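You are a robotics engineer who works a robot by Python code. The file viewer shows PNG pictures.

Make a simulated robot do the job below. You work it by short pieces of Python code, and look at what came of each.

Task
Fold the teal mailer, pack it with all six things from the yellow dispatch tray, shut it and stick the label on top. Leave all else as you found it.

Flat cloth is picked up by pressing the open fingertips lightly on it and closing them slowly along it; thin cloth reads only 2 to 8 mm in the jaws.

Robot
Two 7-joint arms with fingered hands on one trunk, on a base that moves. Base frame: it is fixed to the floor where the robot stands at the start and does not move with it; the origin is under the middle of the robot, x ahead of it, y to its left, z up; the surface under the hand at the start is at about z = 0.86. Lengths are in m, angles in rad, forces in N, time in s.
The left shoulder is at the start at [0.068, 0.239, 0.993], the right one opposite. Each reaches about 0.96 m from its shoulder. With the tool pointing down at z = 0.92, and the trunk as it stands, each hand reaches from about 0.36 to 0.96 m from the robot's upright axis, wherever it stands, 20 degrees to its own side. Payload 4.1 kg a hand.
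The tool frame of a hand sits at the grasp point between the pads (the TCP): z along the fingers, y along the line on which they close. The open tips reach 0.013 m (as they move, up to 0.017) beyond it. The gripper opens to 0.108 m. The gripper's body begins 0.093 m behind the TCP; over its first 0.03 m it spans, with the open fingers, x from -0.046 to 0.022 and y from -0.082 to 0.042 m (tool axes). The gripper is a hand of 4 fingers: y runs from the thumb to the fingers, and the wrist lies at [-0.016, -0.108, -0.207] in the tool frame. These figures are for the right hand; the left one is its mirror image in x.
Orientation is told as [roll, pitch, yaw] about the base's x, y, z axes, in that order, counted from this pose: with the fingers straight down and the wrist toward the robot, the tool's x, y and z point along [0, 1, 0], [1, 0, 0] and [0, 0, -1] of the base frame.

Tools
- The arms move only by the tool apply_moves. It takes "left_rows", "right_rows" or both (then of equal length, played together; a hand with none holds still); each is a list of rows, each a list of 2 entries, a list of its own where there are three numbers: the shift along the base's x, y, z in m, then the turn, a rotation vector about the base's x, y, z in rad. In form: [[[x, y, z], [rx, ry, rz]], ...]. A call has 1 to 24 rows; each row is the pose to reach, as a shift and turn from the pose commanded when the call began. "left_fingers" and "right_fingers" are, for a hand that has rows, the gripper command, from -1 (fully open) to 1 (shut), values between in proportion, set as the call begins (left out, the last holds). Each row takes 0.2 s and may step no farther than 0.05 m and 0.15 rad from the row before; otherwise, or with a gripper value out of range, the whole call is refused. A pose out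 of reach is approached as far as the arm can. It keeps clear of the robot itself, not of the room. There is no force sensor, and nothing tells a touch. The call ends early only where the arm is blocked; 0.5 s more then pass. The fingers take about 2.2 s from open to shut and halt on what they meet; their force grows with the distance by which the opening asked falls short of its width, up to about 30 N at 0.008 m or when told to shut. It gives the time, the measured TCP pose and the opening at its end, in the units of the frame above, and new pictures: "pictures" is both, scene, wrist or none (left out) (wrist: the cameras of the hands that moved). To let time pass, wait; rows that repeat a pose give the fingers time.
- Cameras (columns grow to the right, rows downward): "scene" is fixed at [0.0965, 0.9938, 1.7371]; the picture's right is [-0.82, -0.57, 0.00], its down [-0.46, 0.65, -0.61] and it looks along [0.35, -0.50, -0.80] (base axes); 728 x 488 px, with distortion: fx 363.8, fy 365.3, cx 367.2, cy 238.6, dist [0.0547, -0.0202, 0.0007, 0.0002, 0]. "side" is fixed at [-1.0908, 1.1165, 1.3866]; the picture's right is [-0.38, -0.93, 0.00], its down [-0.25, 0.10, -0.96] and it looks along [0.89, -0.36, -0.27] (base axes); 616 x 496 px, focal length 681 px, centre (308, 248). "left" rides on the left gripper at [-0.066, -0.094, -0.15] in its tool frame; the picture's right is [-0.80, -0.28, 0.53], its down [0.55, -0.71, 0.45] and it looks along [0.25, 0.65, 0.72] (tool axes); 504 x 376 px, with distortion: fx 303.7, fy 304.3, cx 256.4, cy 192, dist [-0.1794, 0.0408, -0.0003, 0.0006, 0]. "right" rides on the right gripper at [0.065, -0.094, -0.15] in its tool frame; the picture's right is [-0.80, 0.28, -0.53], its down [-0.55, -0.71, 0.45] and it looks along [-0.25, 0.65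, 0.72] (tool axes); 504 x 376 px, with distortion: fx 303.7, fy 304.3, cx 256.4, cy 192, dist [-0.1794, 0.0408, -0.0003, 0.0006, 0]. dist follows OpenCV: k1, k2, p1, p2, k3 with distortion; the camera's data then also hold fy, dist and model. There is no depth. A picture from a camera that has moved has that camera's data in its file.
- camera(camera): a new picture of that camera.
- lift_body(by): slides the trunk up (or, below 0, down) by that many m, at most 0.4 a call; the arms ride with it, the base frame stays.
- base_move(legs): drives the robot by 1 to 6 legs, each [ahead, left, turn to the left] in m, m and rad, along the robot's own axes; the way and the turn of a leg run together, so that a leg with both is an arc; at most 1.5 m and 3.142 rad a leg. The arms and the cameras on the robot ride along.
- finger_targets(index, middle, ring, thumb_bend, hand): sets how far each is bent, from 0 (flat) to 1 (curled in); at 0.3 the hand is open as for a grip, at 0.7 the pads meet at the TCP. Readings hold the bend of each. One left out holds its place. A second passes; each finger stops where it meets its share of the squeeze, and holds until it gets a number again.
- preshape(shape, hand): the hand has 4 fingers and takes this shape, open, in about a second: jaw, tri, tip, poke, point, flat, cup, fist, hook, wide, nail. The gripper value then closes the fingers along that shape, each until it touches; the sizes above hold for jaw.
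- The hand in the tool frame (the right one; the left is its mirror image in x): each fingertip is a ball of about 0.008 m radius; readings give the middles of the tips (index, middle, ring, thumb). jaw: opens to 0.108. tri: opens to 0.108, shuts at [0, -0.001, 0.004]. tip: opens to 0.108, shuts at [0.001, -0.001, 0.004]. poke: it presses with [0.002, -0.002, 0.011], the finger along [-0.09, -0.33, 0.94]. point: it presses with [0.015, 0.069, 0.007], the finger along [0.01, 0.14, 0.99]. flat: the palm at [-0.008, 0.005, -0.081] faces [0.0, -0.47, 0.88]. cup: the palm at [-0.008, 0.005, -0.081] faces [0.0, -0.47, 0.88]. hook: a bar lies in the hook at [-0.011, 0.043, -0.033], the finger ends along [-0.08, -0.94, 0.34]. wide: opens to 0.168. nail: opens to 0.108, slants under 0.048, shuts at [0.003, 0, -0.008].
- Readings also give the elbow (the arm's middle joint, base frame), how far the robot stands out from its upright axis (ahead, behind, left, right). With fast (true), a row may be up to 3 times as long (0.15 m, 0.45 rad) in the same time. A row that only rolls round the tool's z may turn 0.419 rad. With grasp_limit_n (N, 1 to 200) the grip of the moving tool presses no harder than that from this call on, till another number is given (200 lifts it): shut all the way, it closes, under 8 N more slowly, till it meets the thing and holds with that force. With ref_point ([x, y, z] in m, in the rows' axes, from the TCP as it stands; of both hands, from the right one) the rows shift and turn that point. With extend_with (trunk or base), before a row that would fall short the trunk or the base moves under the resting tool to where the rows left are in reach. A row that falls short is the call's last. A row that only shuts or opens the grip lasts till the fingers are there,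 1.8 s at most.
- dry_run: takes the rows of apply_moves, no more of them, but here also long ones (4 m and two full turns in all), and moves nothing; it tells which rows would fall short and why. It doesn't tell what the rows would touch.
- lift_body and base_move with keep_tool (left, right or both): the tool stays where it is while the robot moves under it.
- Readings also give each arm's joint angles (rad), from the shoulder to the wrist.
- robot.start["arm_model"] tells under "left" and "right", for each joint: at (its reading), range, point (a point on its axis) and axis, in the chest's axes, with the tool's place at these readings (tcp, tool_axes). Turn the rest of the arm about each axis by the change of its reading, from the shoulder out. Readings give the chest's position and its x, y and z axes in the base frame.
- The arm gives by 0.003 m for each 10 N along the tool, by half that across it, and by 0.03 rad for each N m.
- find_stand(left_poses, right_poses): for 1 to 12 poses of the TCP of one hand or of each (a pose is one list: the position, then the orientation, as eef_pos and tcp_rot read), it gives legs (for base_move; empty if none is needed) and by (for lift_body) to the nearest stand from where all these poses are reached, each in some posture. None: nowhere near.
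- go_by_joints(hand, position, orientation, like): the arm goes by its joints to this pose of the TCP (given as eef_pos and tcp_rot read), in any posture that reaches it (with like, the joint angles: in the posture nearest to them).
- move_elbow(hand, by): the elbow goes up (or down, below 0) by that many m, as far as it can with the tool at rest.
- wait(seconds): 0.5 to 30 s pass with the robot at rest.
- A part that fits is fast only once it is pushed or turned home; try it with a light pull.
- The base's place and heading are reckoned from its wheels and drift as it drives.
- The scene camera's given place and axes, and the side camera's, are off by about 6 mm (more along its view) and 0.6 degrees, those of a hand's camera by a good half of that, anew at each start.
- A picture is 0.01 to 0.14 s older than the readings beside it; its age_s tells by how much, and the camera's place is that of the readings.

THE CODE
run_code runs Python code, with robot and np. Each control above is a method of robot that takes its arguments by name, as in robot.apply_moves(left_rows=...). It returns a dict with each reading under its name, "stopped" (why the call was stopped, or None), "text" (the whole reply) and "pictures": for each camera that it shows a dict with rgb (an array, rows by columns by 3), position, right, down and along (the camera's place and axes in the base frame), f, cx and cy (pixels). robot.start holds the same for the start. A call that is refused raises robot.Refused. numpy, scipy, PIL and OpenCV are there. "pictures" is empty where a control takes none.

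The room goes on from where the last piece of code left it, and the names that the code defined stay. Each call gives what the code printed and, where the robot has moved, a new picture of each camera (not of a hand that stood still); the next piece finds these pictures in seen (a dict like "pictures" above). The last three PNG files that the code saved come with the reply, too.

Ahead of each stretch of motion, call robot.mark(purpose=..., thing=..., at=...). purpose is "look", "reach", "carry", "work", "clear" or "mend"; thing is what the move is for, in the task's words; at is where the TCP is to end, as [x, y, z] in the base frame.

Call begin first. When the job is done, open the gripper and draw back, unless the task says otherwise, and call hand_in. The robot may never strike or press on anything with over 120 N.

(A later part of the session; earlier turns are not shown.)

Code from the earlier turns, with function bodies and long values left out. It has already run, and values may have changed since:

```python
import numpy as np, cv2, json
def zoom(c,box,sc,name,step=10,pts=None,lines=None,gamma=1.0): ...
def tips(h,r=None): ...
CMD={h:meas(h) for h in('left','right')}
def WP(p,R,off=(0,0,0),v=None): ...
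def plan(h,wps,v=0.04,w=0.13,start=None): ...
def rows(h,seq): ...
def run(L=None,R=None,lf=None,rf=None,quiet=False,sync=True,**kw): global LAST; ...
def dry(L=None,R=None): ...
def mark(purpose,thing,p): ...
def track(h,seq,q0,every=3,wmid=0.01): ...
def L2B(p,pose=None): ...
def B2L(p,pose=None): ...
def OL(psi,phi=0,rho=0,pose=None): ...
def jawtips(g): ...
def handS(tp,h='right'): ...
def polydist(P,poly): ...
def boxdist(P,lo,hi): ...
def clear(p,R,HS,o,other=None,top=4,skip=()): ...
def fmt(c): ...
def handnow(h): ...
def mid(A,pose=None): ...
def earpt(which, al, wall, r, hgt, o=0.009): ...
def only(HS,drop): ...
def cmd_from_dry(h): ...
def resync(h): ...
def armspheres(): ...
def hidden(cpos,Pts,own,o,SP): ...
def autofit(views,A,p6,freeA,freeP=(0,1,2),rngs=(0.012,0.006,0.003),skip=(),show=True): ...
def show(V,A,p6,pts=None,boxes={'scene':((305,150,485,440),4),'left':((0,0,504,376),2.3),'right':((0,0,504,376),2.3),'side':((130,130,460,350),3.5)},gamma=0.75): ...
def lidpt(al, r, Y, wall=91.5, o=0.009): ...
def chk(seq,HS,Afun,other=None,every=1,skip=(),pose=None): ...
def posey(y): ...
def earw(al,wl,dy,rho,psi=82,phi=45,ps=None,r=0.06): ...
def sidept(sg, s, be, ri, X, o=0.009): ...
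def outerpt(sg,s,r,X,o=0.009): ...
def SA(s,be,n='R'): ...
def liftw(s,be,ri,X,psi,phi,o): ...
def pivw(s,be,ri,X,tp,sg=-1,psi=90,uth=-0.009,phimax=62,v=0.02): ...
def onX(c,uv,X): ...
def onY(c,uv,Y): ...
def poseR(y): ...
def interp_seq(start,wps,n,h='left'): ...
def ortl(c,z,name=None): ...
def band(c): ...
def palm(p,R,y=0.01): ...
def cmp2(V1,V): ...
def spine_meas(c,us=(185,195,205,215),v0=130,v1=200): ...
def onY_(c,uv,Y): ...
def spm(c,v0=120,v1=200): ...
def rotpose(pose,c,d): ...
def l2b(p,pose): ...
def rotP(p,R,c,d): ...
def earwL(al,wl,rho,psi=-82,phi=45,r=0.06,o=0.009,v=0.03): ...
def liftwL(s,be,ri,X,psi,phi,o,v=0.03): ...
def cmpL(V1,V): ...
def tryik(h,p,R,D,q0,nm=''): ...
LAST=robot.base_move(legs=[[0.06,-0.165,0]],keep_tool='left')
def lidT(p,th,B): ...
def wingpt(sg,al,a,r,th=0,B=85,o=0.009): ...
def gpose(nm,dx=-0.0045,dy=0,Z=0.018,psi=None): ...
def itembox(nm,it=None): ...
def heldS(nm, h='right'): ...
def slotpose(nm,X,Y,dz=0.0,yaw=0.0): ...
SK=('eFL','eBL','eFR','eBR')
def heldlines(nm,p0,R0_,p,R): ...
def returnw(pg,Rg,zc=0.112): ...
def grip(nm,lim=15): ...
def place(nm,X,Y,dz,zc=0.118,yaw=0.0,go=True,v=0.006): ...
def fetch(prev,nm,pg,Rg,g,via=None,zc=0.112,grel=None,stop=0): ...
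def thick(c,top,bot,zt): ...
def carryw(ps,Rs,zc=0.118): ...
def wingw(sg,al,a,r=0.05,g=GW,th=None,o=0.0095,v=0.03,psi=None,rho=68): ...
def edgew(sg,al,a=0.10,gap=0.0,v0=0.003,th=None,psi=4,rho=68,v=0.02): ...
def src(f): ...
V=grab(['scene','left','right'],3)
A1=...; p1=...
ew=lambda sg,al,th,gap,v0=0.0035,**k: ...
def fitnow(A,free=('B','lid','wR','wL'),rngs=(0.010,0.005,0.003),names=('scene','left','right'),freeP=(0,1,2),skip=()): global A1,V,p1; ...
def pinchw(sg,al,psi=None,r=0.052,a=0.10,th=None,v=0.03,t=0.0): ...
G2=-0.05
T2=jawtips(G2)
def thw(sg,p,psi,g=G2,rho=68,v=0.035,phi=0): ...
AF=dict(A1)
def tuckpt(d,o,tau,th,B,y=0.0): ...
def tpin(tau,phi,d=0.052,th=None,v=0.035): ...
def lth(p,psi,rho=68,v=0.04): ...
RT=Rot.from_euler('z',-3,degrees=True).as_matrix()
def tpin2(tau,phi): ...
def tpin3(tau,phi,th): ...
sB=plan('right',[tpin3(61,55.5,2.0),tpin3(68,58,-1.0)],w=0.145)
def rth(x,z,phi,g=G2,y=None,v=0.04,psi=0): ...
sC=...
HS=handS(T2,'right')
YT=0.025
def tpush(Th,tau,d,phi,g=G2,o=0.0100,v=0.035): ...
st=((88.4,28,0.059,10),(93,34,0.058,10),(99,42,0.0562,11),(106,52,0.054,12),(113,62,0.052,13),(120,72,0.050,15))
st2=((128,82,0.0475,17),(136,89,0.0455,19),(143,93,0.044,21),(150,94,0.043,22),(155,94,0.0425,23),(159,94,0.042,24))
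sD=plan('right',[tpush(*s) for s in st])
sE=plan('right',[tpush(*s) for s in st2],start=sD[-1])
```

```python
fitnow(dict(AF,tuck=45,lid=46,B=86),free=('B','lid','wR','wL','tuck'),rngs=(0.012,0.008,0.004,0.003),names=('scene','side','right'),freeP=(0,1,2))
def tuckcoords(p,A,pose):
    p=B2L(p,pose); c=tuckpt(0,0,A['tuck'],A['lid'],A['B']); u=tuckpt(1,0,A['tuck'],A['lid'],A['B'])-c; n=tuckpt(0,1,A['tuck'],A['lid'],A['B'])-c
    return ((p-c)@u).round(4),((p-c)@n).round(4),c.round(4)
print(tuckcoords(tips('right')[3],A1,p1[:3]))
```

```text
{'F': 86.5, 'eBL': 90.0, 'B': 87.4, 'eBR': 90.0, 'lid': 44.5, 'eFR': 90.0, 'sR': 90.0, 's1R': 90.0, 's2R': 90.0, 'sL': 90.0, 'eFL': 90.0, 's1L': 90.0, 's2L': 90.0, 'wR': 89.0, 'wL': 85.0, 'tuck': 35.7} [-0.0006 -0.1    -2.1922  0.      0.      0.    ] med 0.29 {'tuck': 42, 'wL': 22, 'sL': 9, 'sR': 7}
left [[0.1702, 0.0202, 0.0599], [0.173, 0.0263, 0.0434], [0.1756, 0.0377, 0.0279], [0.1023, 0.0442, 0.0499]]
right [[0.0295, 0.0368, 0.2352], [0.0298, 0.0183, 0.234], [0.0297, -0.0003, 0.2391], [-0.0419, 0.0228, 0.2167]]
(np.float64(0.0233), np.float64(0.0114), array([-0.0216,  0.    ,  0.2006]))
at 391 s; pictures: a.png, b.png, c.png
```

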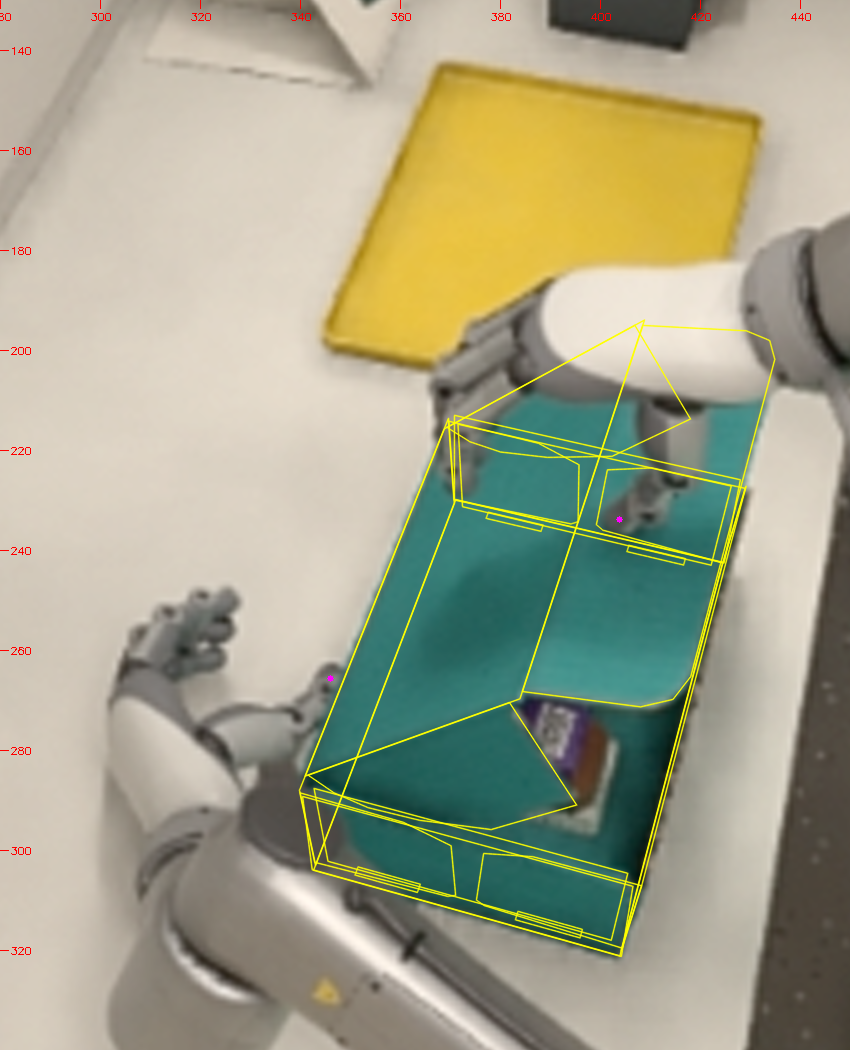

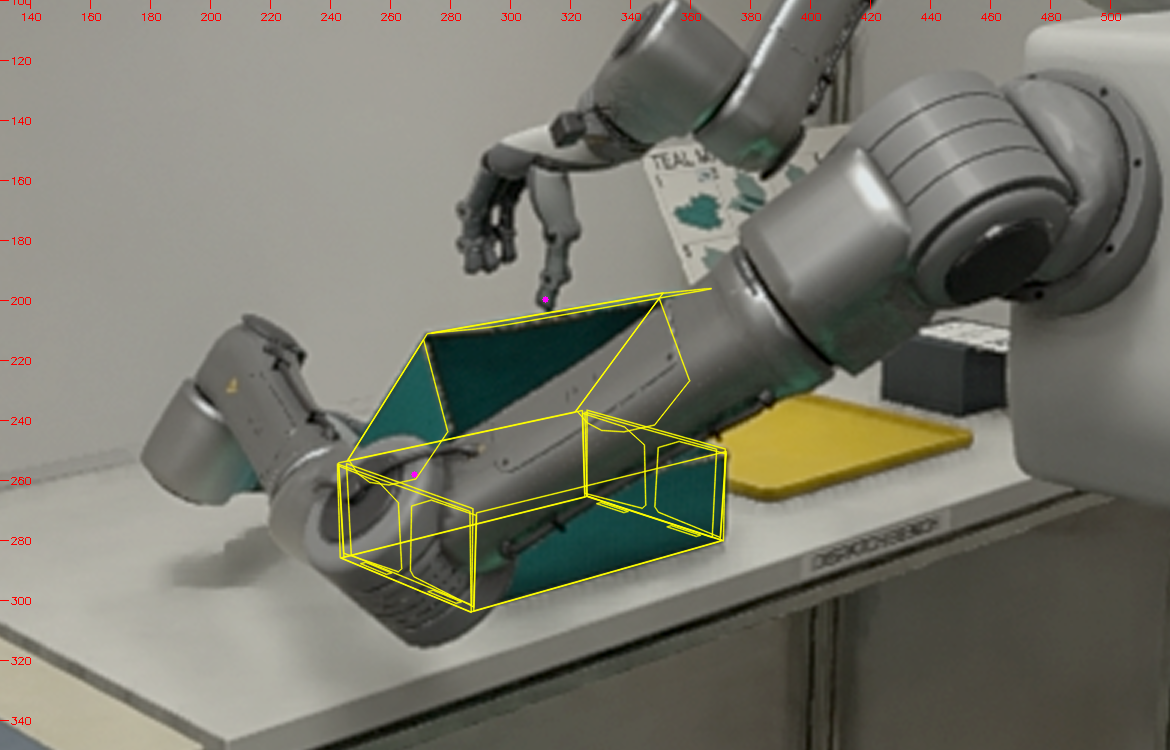

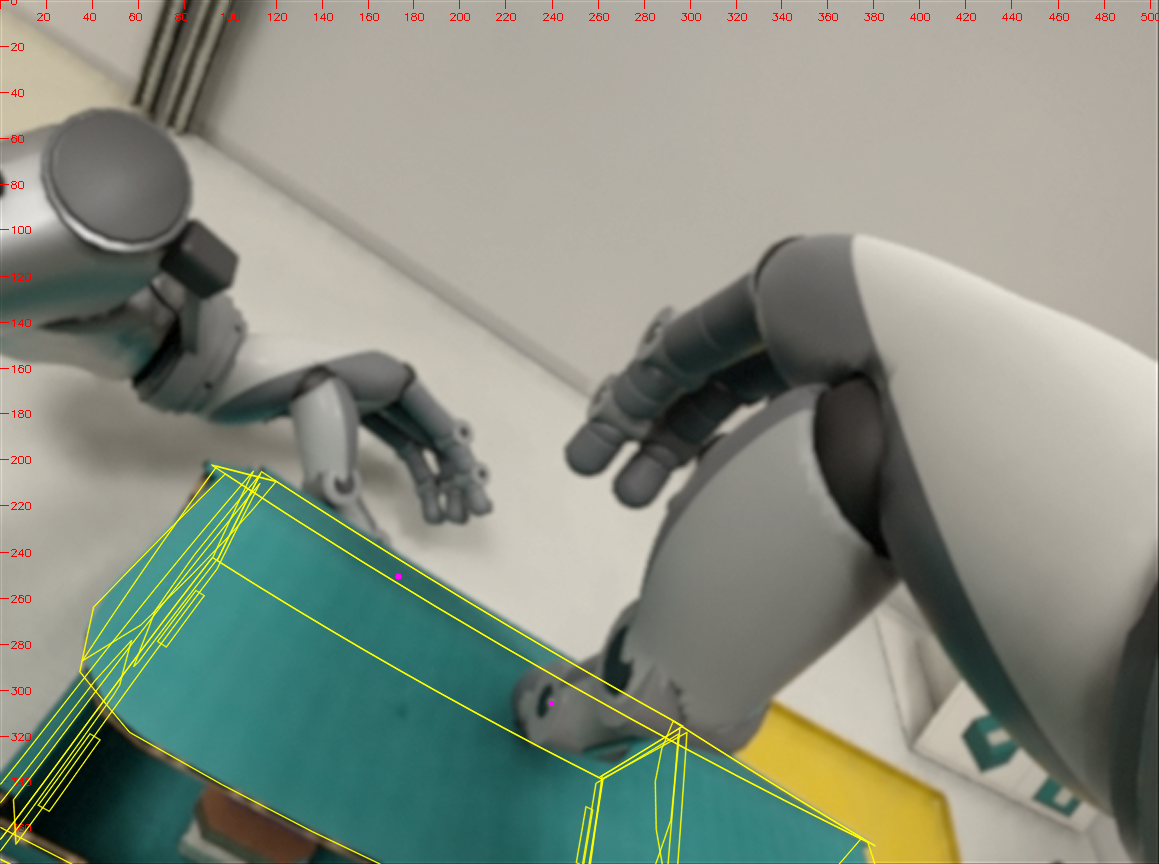

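```python
POSE=np.array([-0.0005,-0.1003,-1.8]); G3=-0.6; T3=jawtips(G3); print(T3.round(4))
AF.update(B=86,lid=26,tuck=29)
sF=plan('right',[rth(-0.045,0.238,21,g=-0.2),rth(-0.046,0.262,28,g=-0.38),rth(-0.045,0.281,34,g=-0.55),rth(-0.043,0.292,39,g=G3)],w=0.148,v=0.05)
print(len(sF)); q=track('right',sF,LAST['right_joint angles'],every=1)
mark('mend','mailer tuck flap',sF[-1][0])
run(R=sF,rf=G3)
fitnow(dict(AF),free=('B','lid','wL','tuck'),rngs=(0.016,0.010,0.006,0.004,0.003),names=('scene','side','right'))
print(tuckcoords(tips('right')[3],A1,p1[:3]))
```

```text
[[ 0.0088  0.0505  0.0044]
 [-0.01    0.0509  0.0033]
 [-0.0278  0.0514  0.0002]
 [-0.0053 -0.0506  0.0026]]
4
0 e0.000 [ 2.02  0.42 -1.75  2.08  0.9  -1.53  2.26] mg 0.43 elb [-0.15 -0.39  0.55] wr [-0.18 -0.08  0.41]
1 e0.000 [ 2.05  0.42 -1.76  2.11  0.84 -1.61  2.29] mg 0.40 elb [-0.15 -0.39  0.56] wr [-0.2  -0.08  0.42]
2 e0.000 [ 2.08  0.42 -1.76  2.12  0.78 -1.68  2.3 ] mg 0.33 elb [-0.16 -0.39  0.56] wr [-0.21 -0.08  0.42]
3 e0.000 [ 2.08  0.41 -1.77  2.13  0.72 -1.74  2.31] mg 0.27 elb [-0.16 -0.38  0.57] wr [-0.22 -0.08  0.42]
t 392.3
right tcp [-0.0037 -0.0685  0.3235] err mm [ 1.1  1.4 -2.4] deg [-0.1  0.   0.1] open 0.0865 bend [0.38, 0.38, 0.38, 0.38] 
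   q [2.145, 0.405, -1.824, 2.145, 0.749, -1.693, 2.37] elbow [-0.173 -0.377  0.585] 
   tips [[0.0382, -0.0606, 0.3528], [0.0379, -0.079, 0.3525], [0.0351, -0.0975, 0.3555], [-0.043, -0.0736, 0.2896]] 
   tool tips [[0.0091, 0.0509, 0.0034], [-0.0093, 0.0508, 0.0038], [-0.0279, 0.0509, 0.0001], [-0.0062, -0.0517, 0.0018]]
{'F': 86.5, 'eBL': 90.0, 'B': 80.0, 'eBR': 90.0, 'lid': 27.2, 'eFR': 90.0, 'sR': 90.0, 's1R': 90.0, 's2R': 90.0, 'sL': 90.0, 'eFL': 90.0, 's1L': 90.0, 's2L': 90.0, 'wR': 89.0, 'wL': 88.7, 'tuck': 26.8} [-0.0004 -0.102  -2.1452  0.      0.      0.    ] med 0.38 {'tuck': 93, 'wL': 50, 'sL': 9, 'wR': 20, 'sR': 7}
left [[0.1699, 0.022, 0.06], [0.1727, 0.0281, 0.0435], [0.1753, 0.0395, 0.028], [0.102, 0.046, 0.05]]
right [[0.037, 0.0428, 0.3528], [0.0373, 0.0244, 0.3525], [0.0352, 0.0058, 0.3555], [-0.0436, 0.0268, 0.2896]]
(np.float64(0.1046), np.float64(-0.0285), array([0.0495, 0.    , 0.234 ]))
at 392 s; pictures: scene, right, side, a.png, b.png, c.png
```

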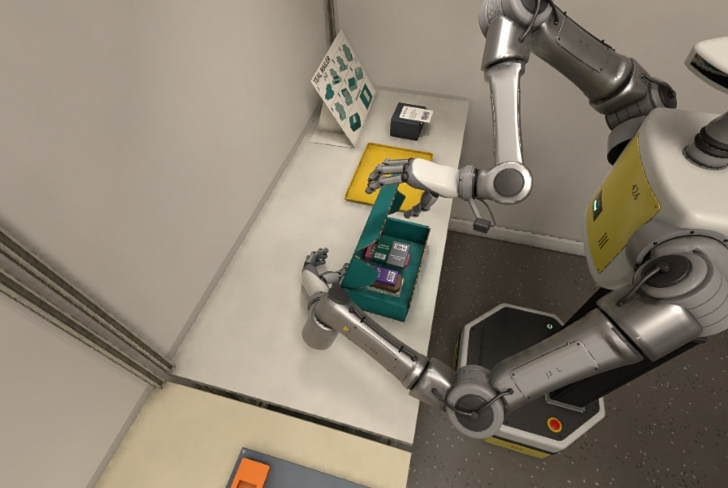

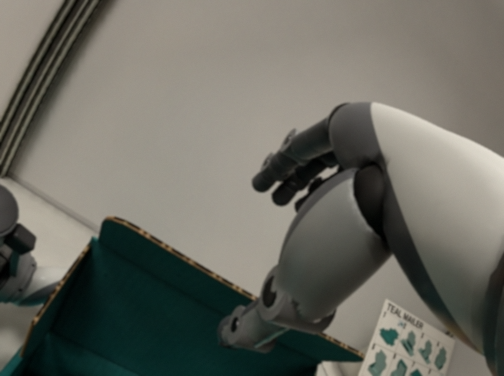

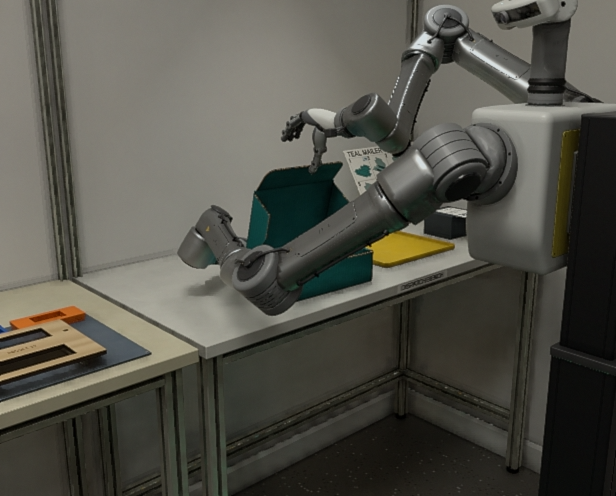

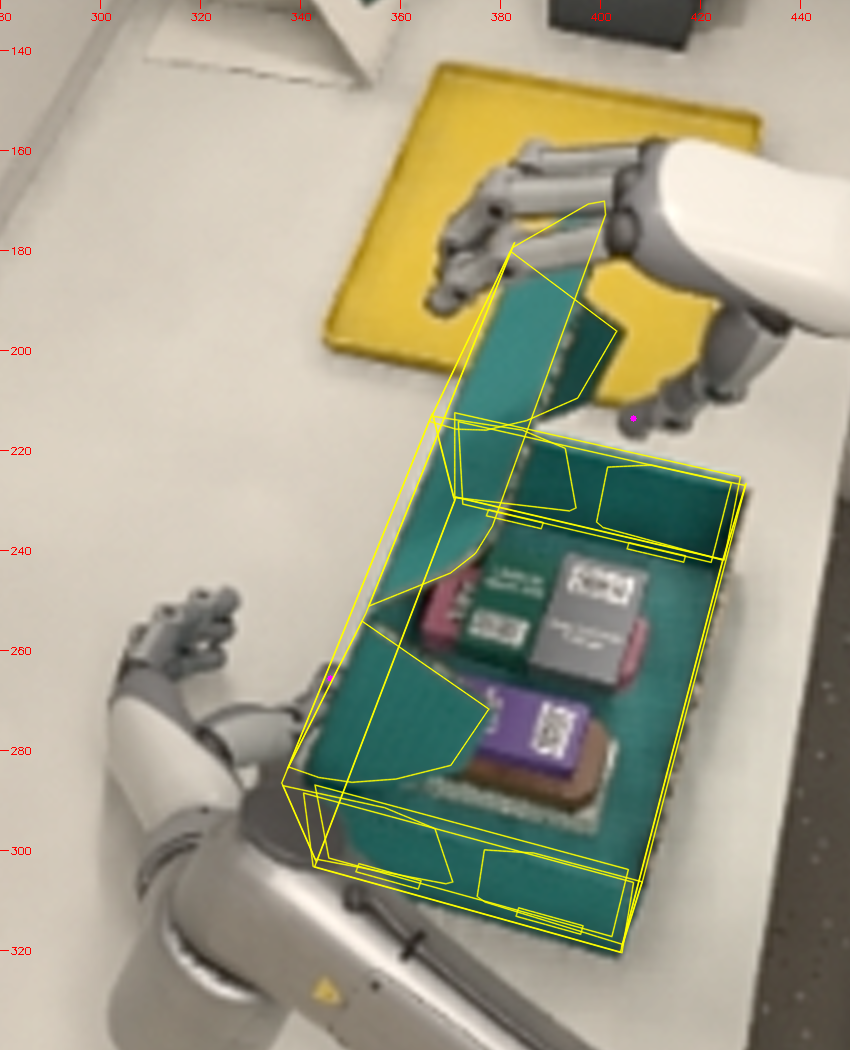

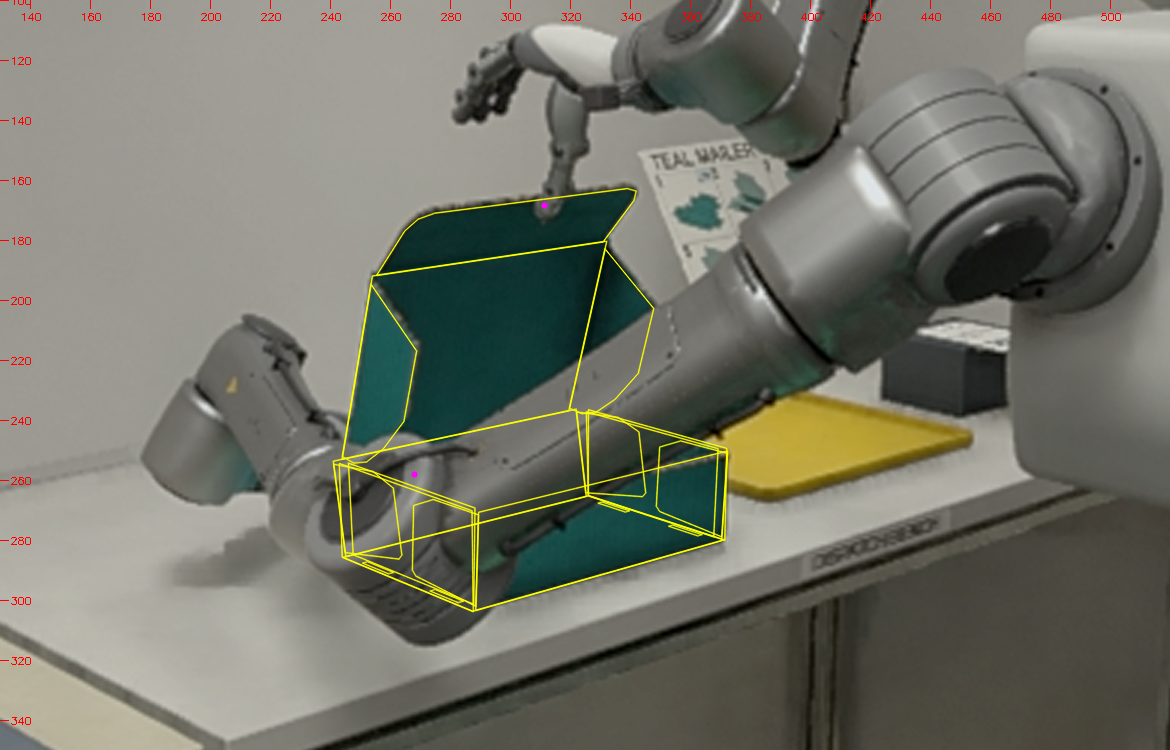

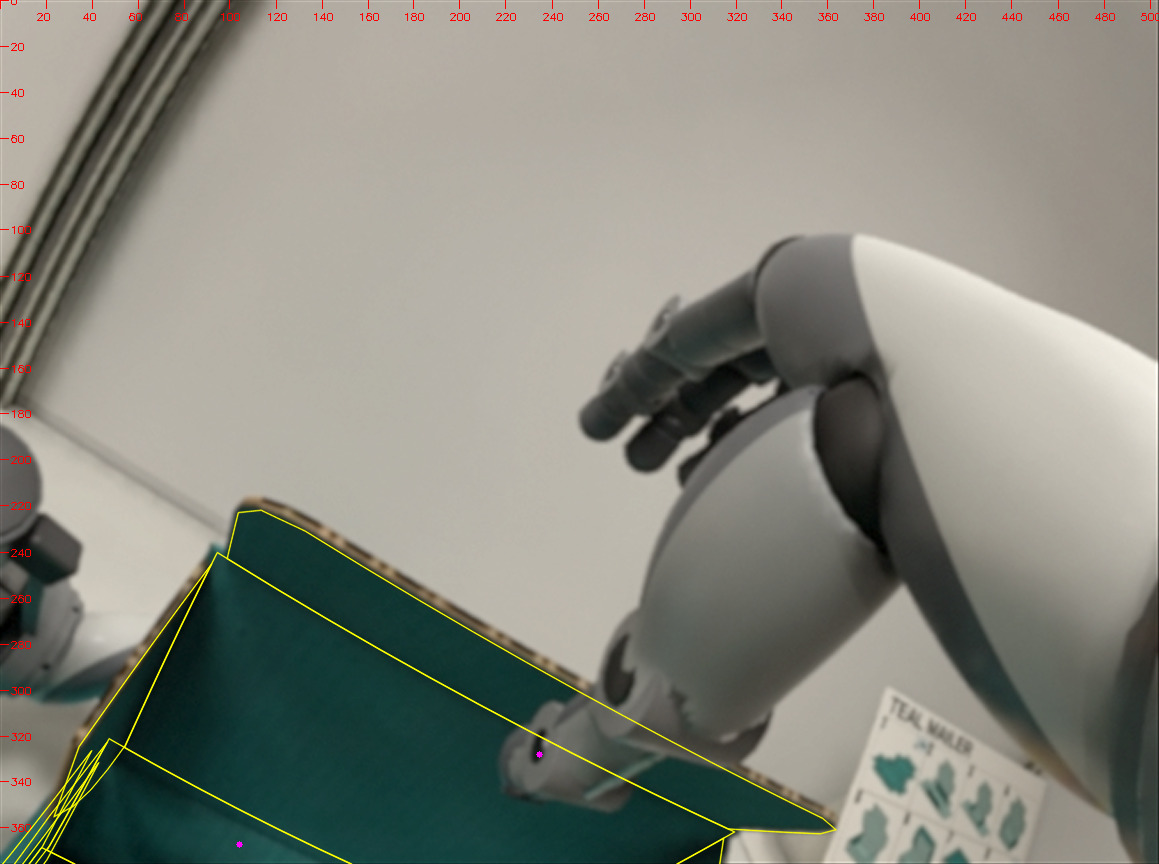

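```python
POSE=np.array([-0.0005,-0.1010,-2.0]); AF.update(B=82,lid=25.4,tuck=27)
print('crease',tuckpt(0,0,27,25.4,82).round(4),tuckpt(0,0,26.8,27.2,80).round(4))
E0=tuckpt(0.072,0.002,26.8,27.2,80); print(E0)
uv=lambda a: np.array([np.cos(np.radians(a)),0,np.sin(np.radians(a))])
c0=E0+0.008*uv(105); rad=uv(113)
pts=[(c0+[-0.024,0,0.011],0.03),(c0+rad*0.010,0.03),(c0+rad*0.002,0.01),(c0-rad*0.006,0.01)]
sG=plan('right',[rth(p[0],p[2],39,g=G3,v=v) for p,v in pts]); print(len(sG),[B2L(p+R@T3[3]).round(4).tolist() for p,R in sG])
mark('work','mailer tuck flap',sG[-1][0])
run(R=sG)
fitnow(dict(AF,tuck=37,lid=23),free=('B','lid','wL','tuck'),rngs=(0.012,0.008,0.004,0.003),names=('scene','side','right'))
print(tuckcoords(tips('right')[3],A1,p1[:3]))
```

```text
crease [0.0462 0.     0.2343] [0.0494 0.     0.234 ]
[0.0009 0.     0.2872]
4 [[-0.0252, 0.025, 0.306], [-0.0051, 0.025, 0.3042], [-0.002, 0.025, 0.2968], [0.0011, 0.025, 0.2894]]
t 393.5
right tcp [ 0.0393 -0.0713  0.3233] err mm [-0.1  0.8 -0. ] deg [-0.2  0.6 -0.1] open 0.0853 bend [0.38, 0.38, 0.38, 0.39] 
   q [2.126, 0.422, -1.866, 2.039, 0.714, -1.59, 2.309] elbow [-0.168 -0.386  0.582] 
   tips [[0.0816, -0.0636, 0.3522], [0.0811, -0.082, 0.3519], [0.0782, -0.1005, 0.355], [0.0, -0.0763, 0.2889]] 
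   tool tips [[0.0091, 0.0509, 0.0034], [-0.0093, 0.0508, 0.0038], [-0.0279, 0.0509, 0.0001], [-0.0063, -0.052, 0.0026]]
{'F': 86.5, 'eBL': 90.0, 'B': 80.5, 'eBR': 90.0, 'lid': 20.8, 'eFR': 90.0, 'sR': 90.0, 's1R': 90.0, 's2R': 90.0, 'sL': 90.0, 'eFL': 90.0, 's1L': 90.0, 's2L': 90.0, 'wR': 89.0, 'wL': 84.5, 'tuck': 46.1} [ 0.0018 -0.1048 -0.7868  0.      0.      0.    ] med 0.3 {'tuck': 57, 'wL': 44, 'sL': 9, 'wR': 9, 'sR': 7}
left [[0.168, 0.0206, 0.0599], [0.1709, 0.0267, 0.0434], [0.1738, 0.038, 0.0279], [0.1007, 0.0463, 0.0499]]
right [[0.0792, 0.0423, 0.3522], [0.079, 0.0239, 0.3519], [0.0764, 0.0053, 0.355], [-0.0022, 0.0284, 0.2889]]
(np.float64(0.0839), np.float64(0.0065), array([0.0651, 0.    , 0.2383]))
at 393 s; pictures: scene, right, side, a.png, b.png, c.png
```

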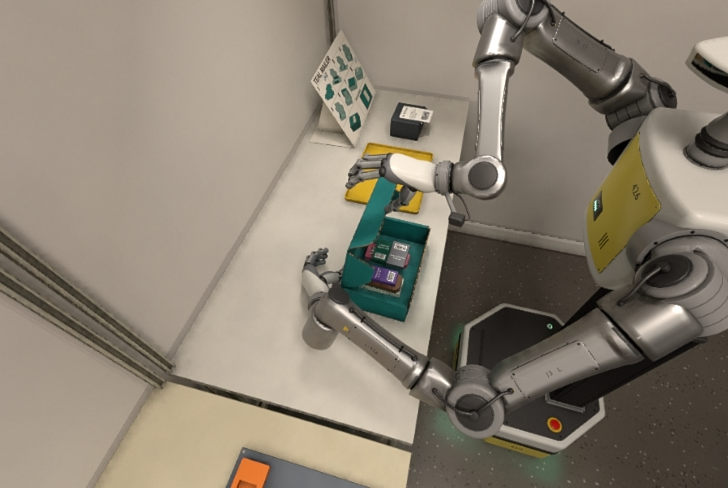

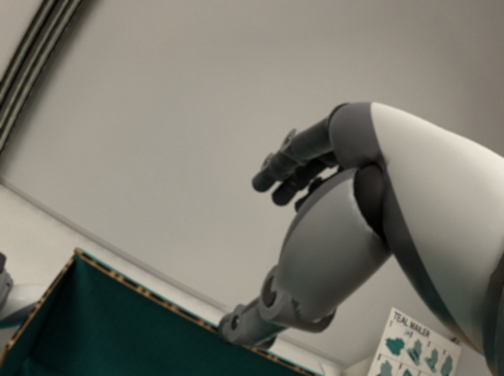

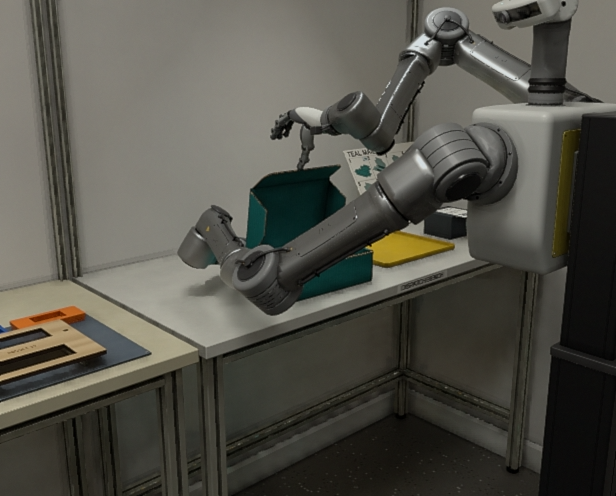

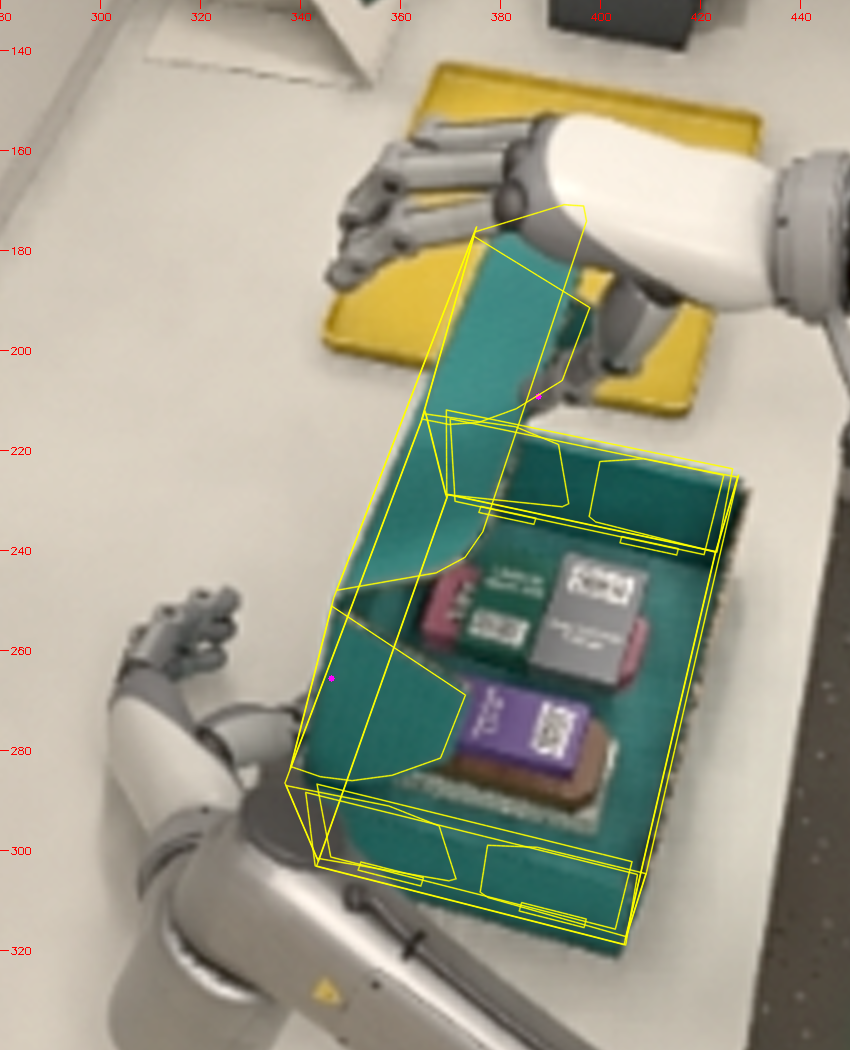

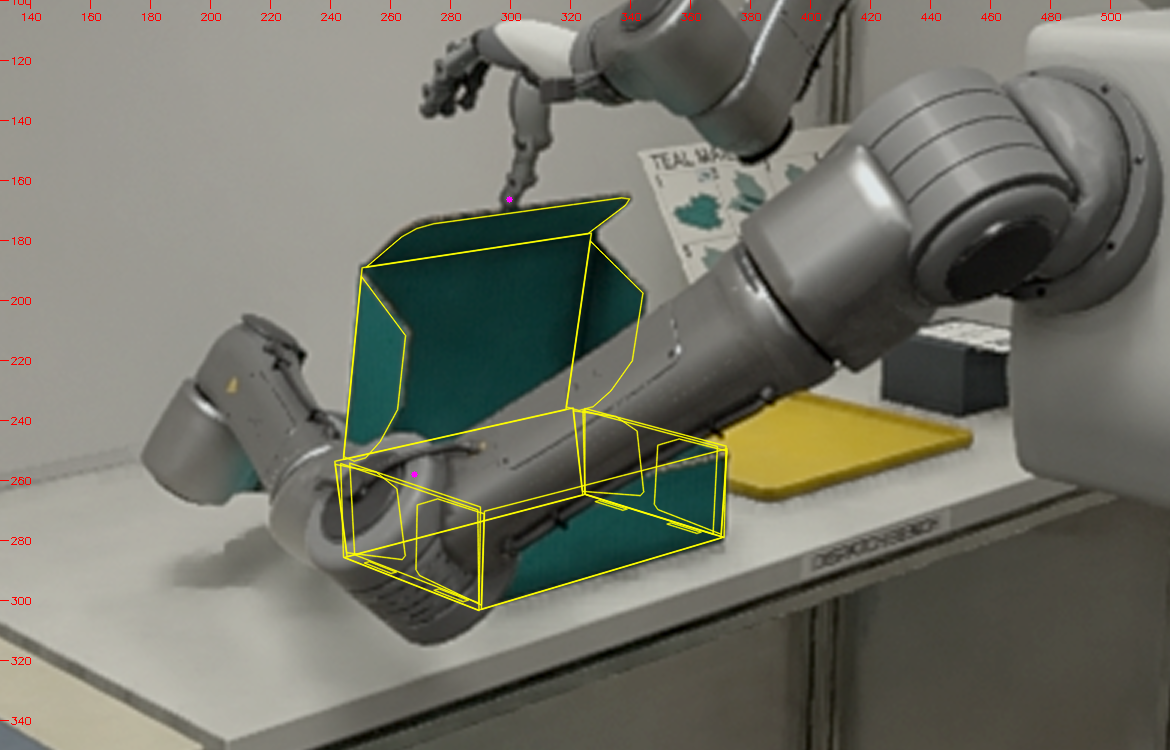

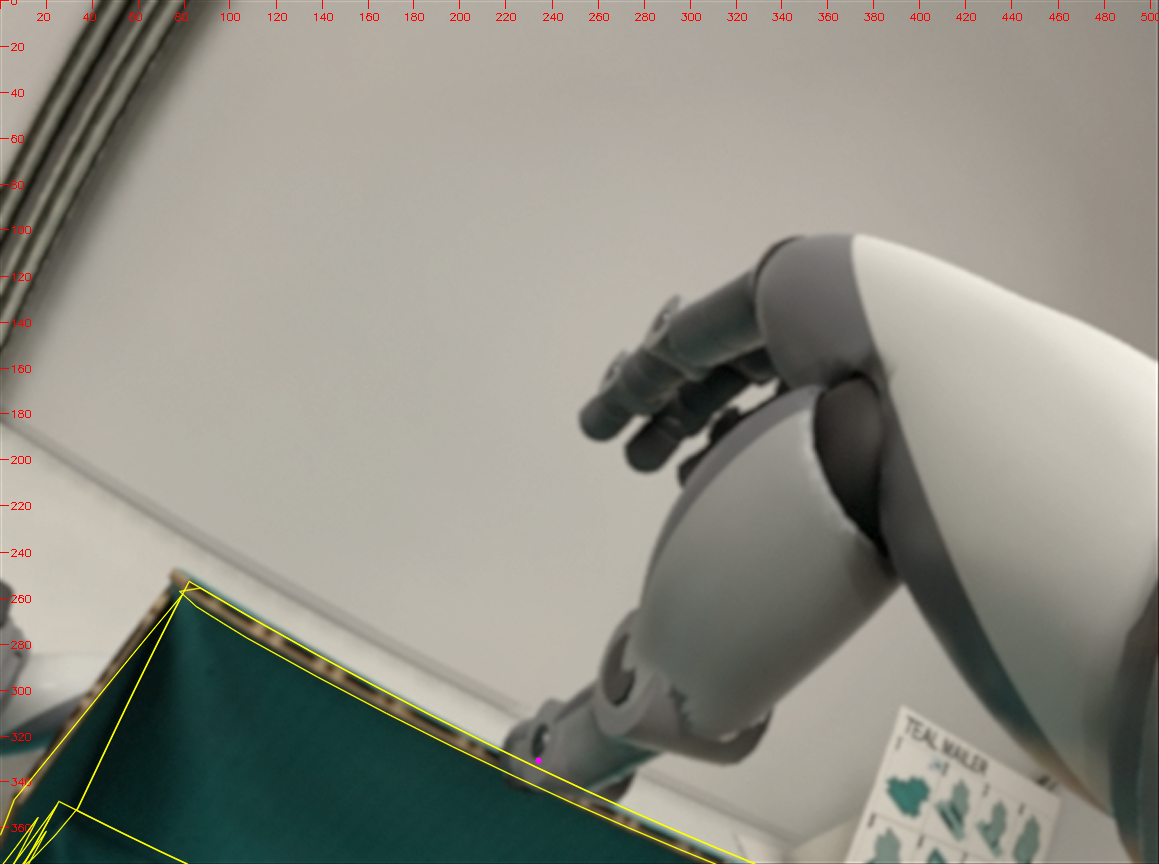

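```python
AF.update(B=82)
def ballpos(Th,tau,phi,u0=145,dE=0.0735):
    u=u0+phi-39; rel=Th+tau-90-u
    if rel<0: return tuckpt(dE,0.0022,tau,Th-AF['B'],AF['B'])+0.008*uv(u)
    return tuckpt(dE-0.008*np.radians(rel),0.0102,tau,Th-AF['B'],AF['B'])
st=((102.5,51,39),(105,62,38),(109,73,36),(115,83,34),(123,91,32),(131,96,29),(138,98.5,27),(144,99.5,25))
sH=plan('right',[rth(*ballpos(*s)[[0,2]],s[2],g=G3,v=0.035) for s in st]); print(len(sH))
HS3=handS(T3,'right')
for (p,R),s in zip(sH,st):
    print(s,B2L(p+R@T3[3]).round(4),'tip',tuckpt(0.072,0.0026,s[1],s[0]-82,82).round(3),fmt(clear(p,R,HS3,mid(dict(AF,tuck=s[1],lid=s[0]-82)),top=3,skip=SK)))
q=track('right',sH,LAST['right_joint angles'],every=2)
r=robot.dry_run(right_rows=rows('right',sH)); print(r['text'][:100])
if 'every row is in reach' in r['text']:
    mark('work','mailer lid',sH[-1][0])
    run(R=sH)
    fitnow(dict(AF,tuck=100,lid=62),free=('B','lid','tuck'),rngs=(0.012,0.008,0.004,0.003),names=('scene','side','right'),freeP=(0,1,2))
    print(tuckcoords(tips('right')[3],A1,p1[:3]))
```

```text
8
(102.5, 51, 39) [-0.0116  0.025   0.2773] tip [-0.004  0.     0.272] tuck/thT:1 lid/thT:73 wL/thT:115
(105, 62, 38) [-0.0248  0.025   0.2596] tip [-0.017  0.     0.255] tuck/thT:2 lid/thT:72 wL/thT:111
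(109, 73, 36) [-0.038   0.025   0.2374] tip [-0.03   0.     0.233] tuck/thT:2 lid/idxT:54 wL/idxT:98
(115, 83, 34) [-0.0507  0.025   0.211 ] tip [-0.043  0.     0.207] tuck/thT:2 lid/idxT:32 wL/idxT:85
(123, 91, 32) [-0.0621  0.025   0.1815] tip [-0.055  0.     0.177] tuck/thT:2 lid/idxT:17 wL/idxT:78
(131, 96, 29) [-0.0696  0.025   0.1551] tip [-0.063  0.     0.151] tuck/thT:2 lid/idxT:16 F/thT:70
(138, 98.5, 27) [-0.0744  0.025   0.1336] tip [-0.068  0.     0.129] tuck/thT:1 lid/idxT:13 F/thT:48
(144, 99.5, 25) [-0.0777  0.025   0.116 ] tip [-0.072  0.     0.111] tuck/thT:1 lid/idxT:8 F/thT:30
0 e0.000 [ 2.09  0.4  -1.85  2.06  0.69 -1.64  2.33] mg 0.37 elb [-0.16 -0.38  0.56] wr [-0.19 -0.08  0.4 ]
2 e0.000 [ 2.    0.36 -1.83  2.1   0.67 -1.72  2.35] mg 0.29 elb [-0.14 -0.38  0.53] wr [-0.21 -0.08  0.37]
4 e0.000 [ 1.89  0.31 -1.83  2.11  0.64 -1.77  2.39] mg 0.24 elb [-0.13 -0.37  0.49] wr [-0.22 -0.08  0.33]
6 e0.000 [ 1.79  0.28 -1.83  2.09  0.62 -1.75  2.38] mg 0.25 elb [-0.12 -0.37  0.44] wr [-0.22 -0.08  0.29]
7 e0.000 [ 1.74  0.27 -1.83  2.07  0.6  -1.74  2.37] mg 0.26 elb [-0.12 -0.37  0.42] wr [-0.22 -0.08  0.28]
every row is in reach
right fingertips at the last pose, as now bent (base frame): [[0.378, 0.556, 1
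t 395.6
right tcp [-0.0307 -0.0695  0.139 ] err mm [ 1.6  0.1 -0.7] deg [-0.4  0.3 -0.2] open 0.0883 bend [0.38, 0.38, 0.38, 0.37] 
   q [1.888, 0.251, -1.941, 2.094, 0.696, -1.644, 2.503] elbow [-0.129 -0.348  0.476] 
   tips [[0.0172, -0.0621, 0.1571], [0.0166, -0.0805, 0.1569], [0.0144, -0.099, 0.1604], [-0.0777, -0.0744, 0.1144]] 
   tool tips [[0.0091, 0.0509, 0.0034], [-0.0093, 0.0508, 0.0038], [-0.0279, 0.0509, 0.0001], [-0.0065, -0.0528, 0.0028]]
{'F': 86.5, 'eBL': 90.0, 'B': 83.8, 'eBR': 90.0, 'lid': 61.9, 'eFR': 90.0, 'sR': 90.0, 's1R': 90.0, 's2R': 90.0, 'sL': 90.0, 'eFL': 90.0, 's1L': 90.0, 's2L': 90.0, 'wR': 89.0, 'wL': 88.0, 'tuck': 87.0} [ 0.0019 -0.1014 -1.2245  0.      0.      0.    ] med 0.32 {'tuck': 37, 'wL': 19, 'sL': 15, 'sR': 8}
left [[0.168, 0.0185, 0.06], [0.1709, 0.0246, 0.0435], [0.1737, 0.036, 0.028], [0.1011, 0.0432, 0.0494]]
right [[0.0145, 0.0397, 0.1571], [0.0142, 0.0213, 0.1569], [0.0125, 0.0027, 0.1604], [-0.0802, 0.0254, 0.1144]]
(np.float64(0.0677), np.float64(-0.004), array([-0.0424,  0.    ,  0.1707]))
at 396 s; pictures: scene, right, side, a.png, b.png, c.png
```

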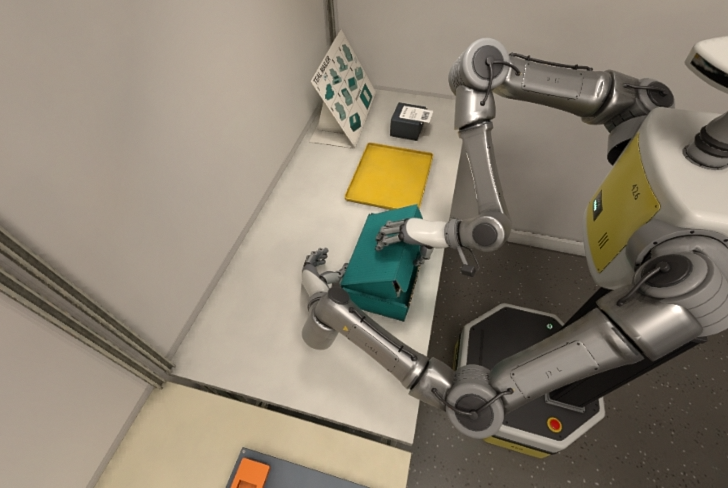

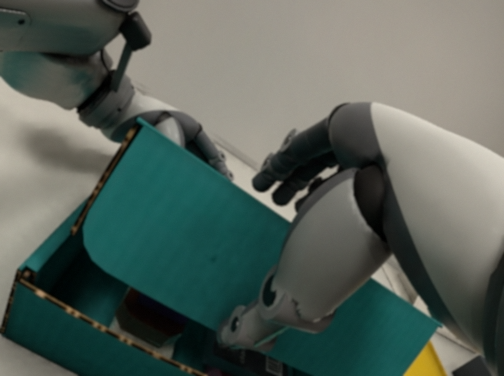

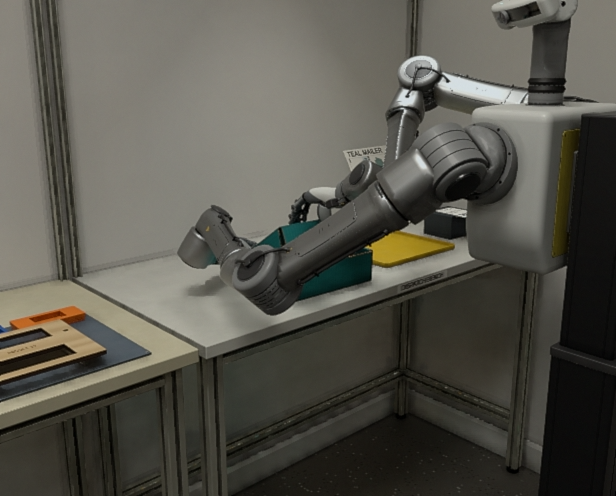

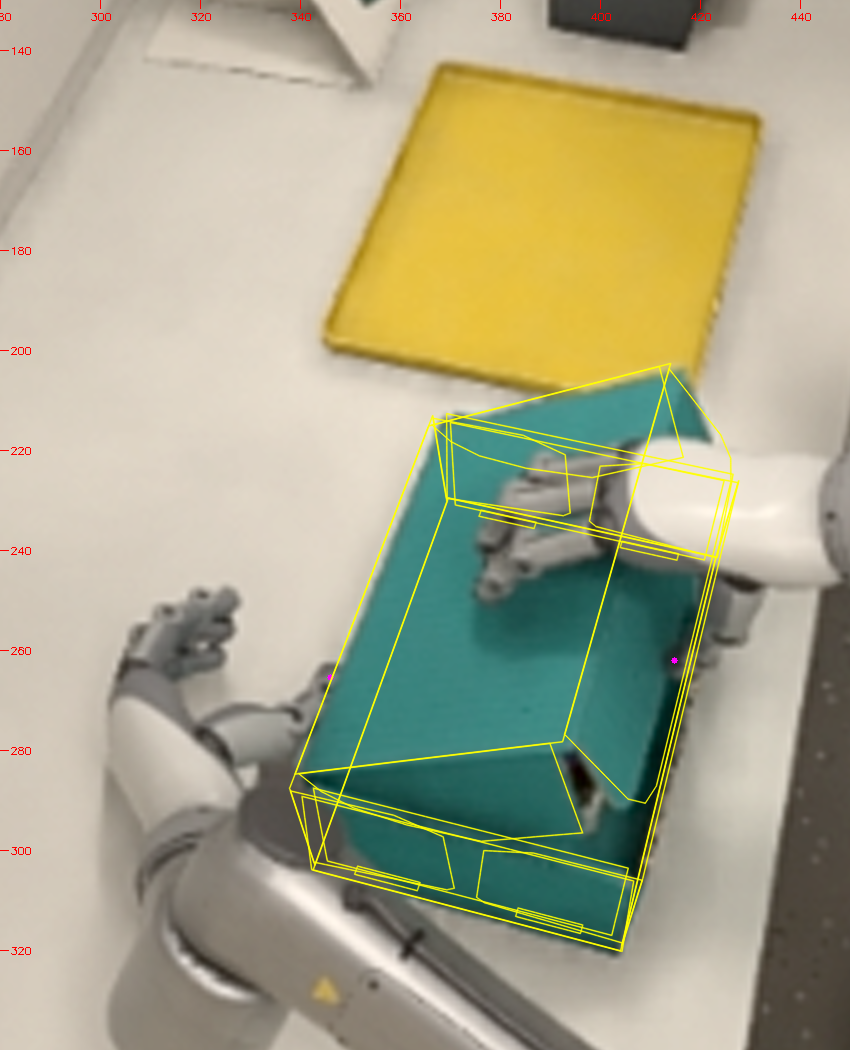

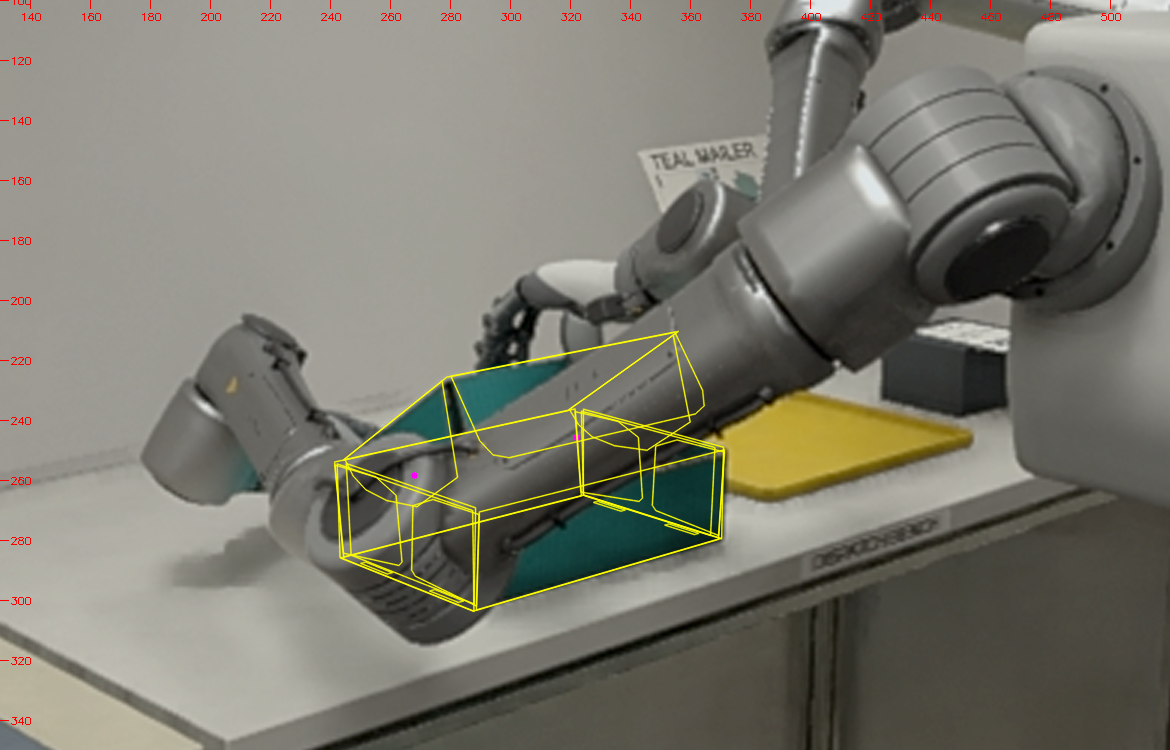

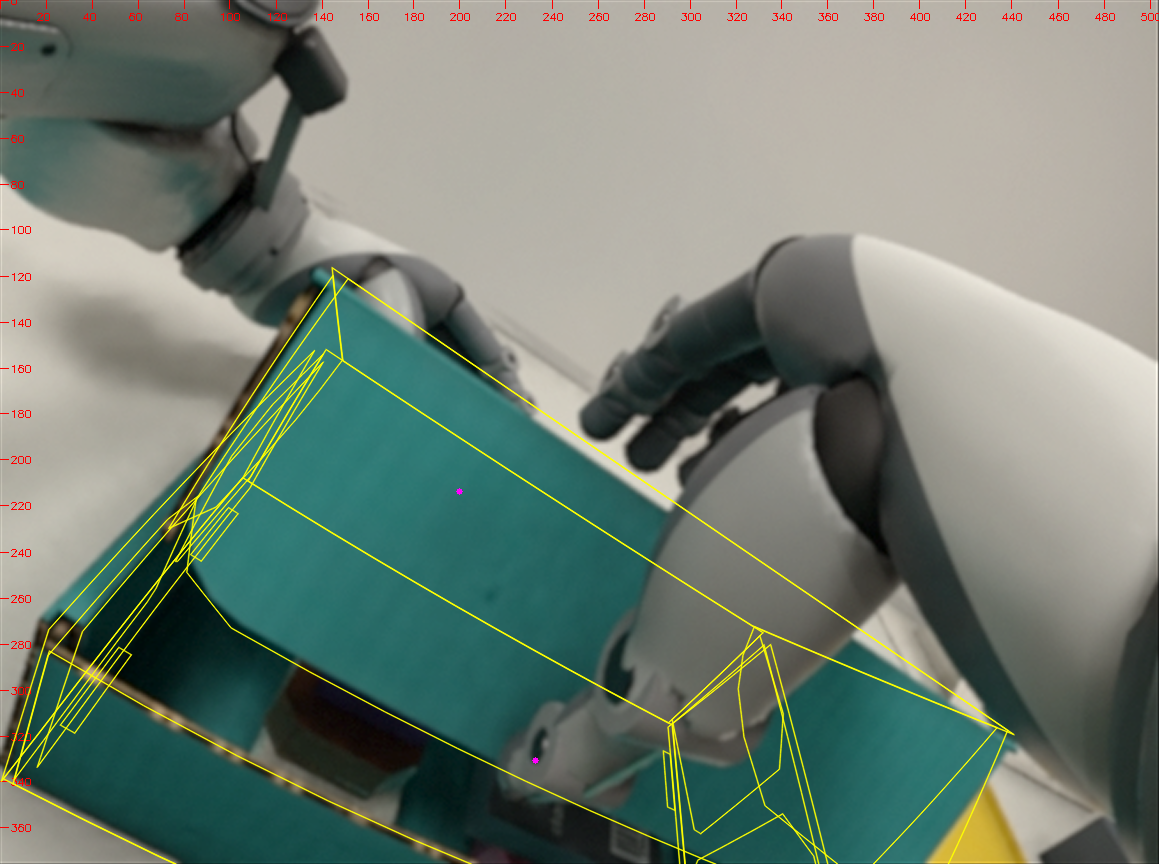

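```python
cR=V['right']; cS=V['scene']
zoom(cR,(0,100,260,376),4.2,'a.png',10,gamma=0.75)
zoom(cS,(370,255,430,330),13,'b.png',5,gamma=0.7)
zoom(cR,(330,260,480,376),6,'c.png',10,gamma=0.75)
```

```text
at 396 s; pictures: a.png, b.png, c.png
```

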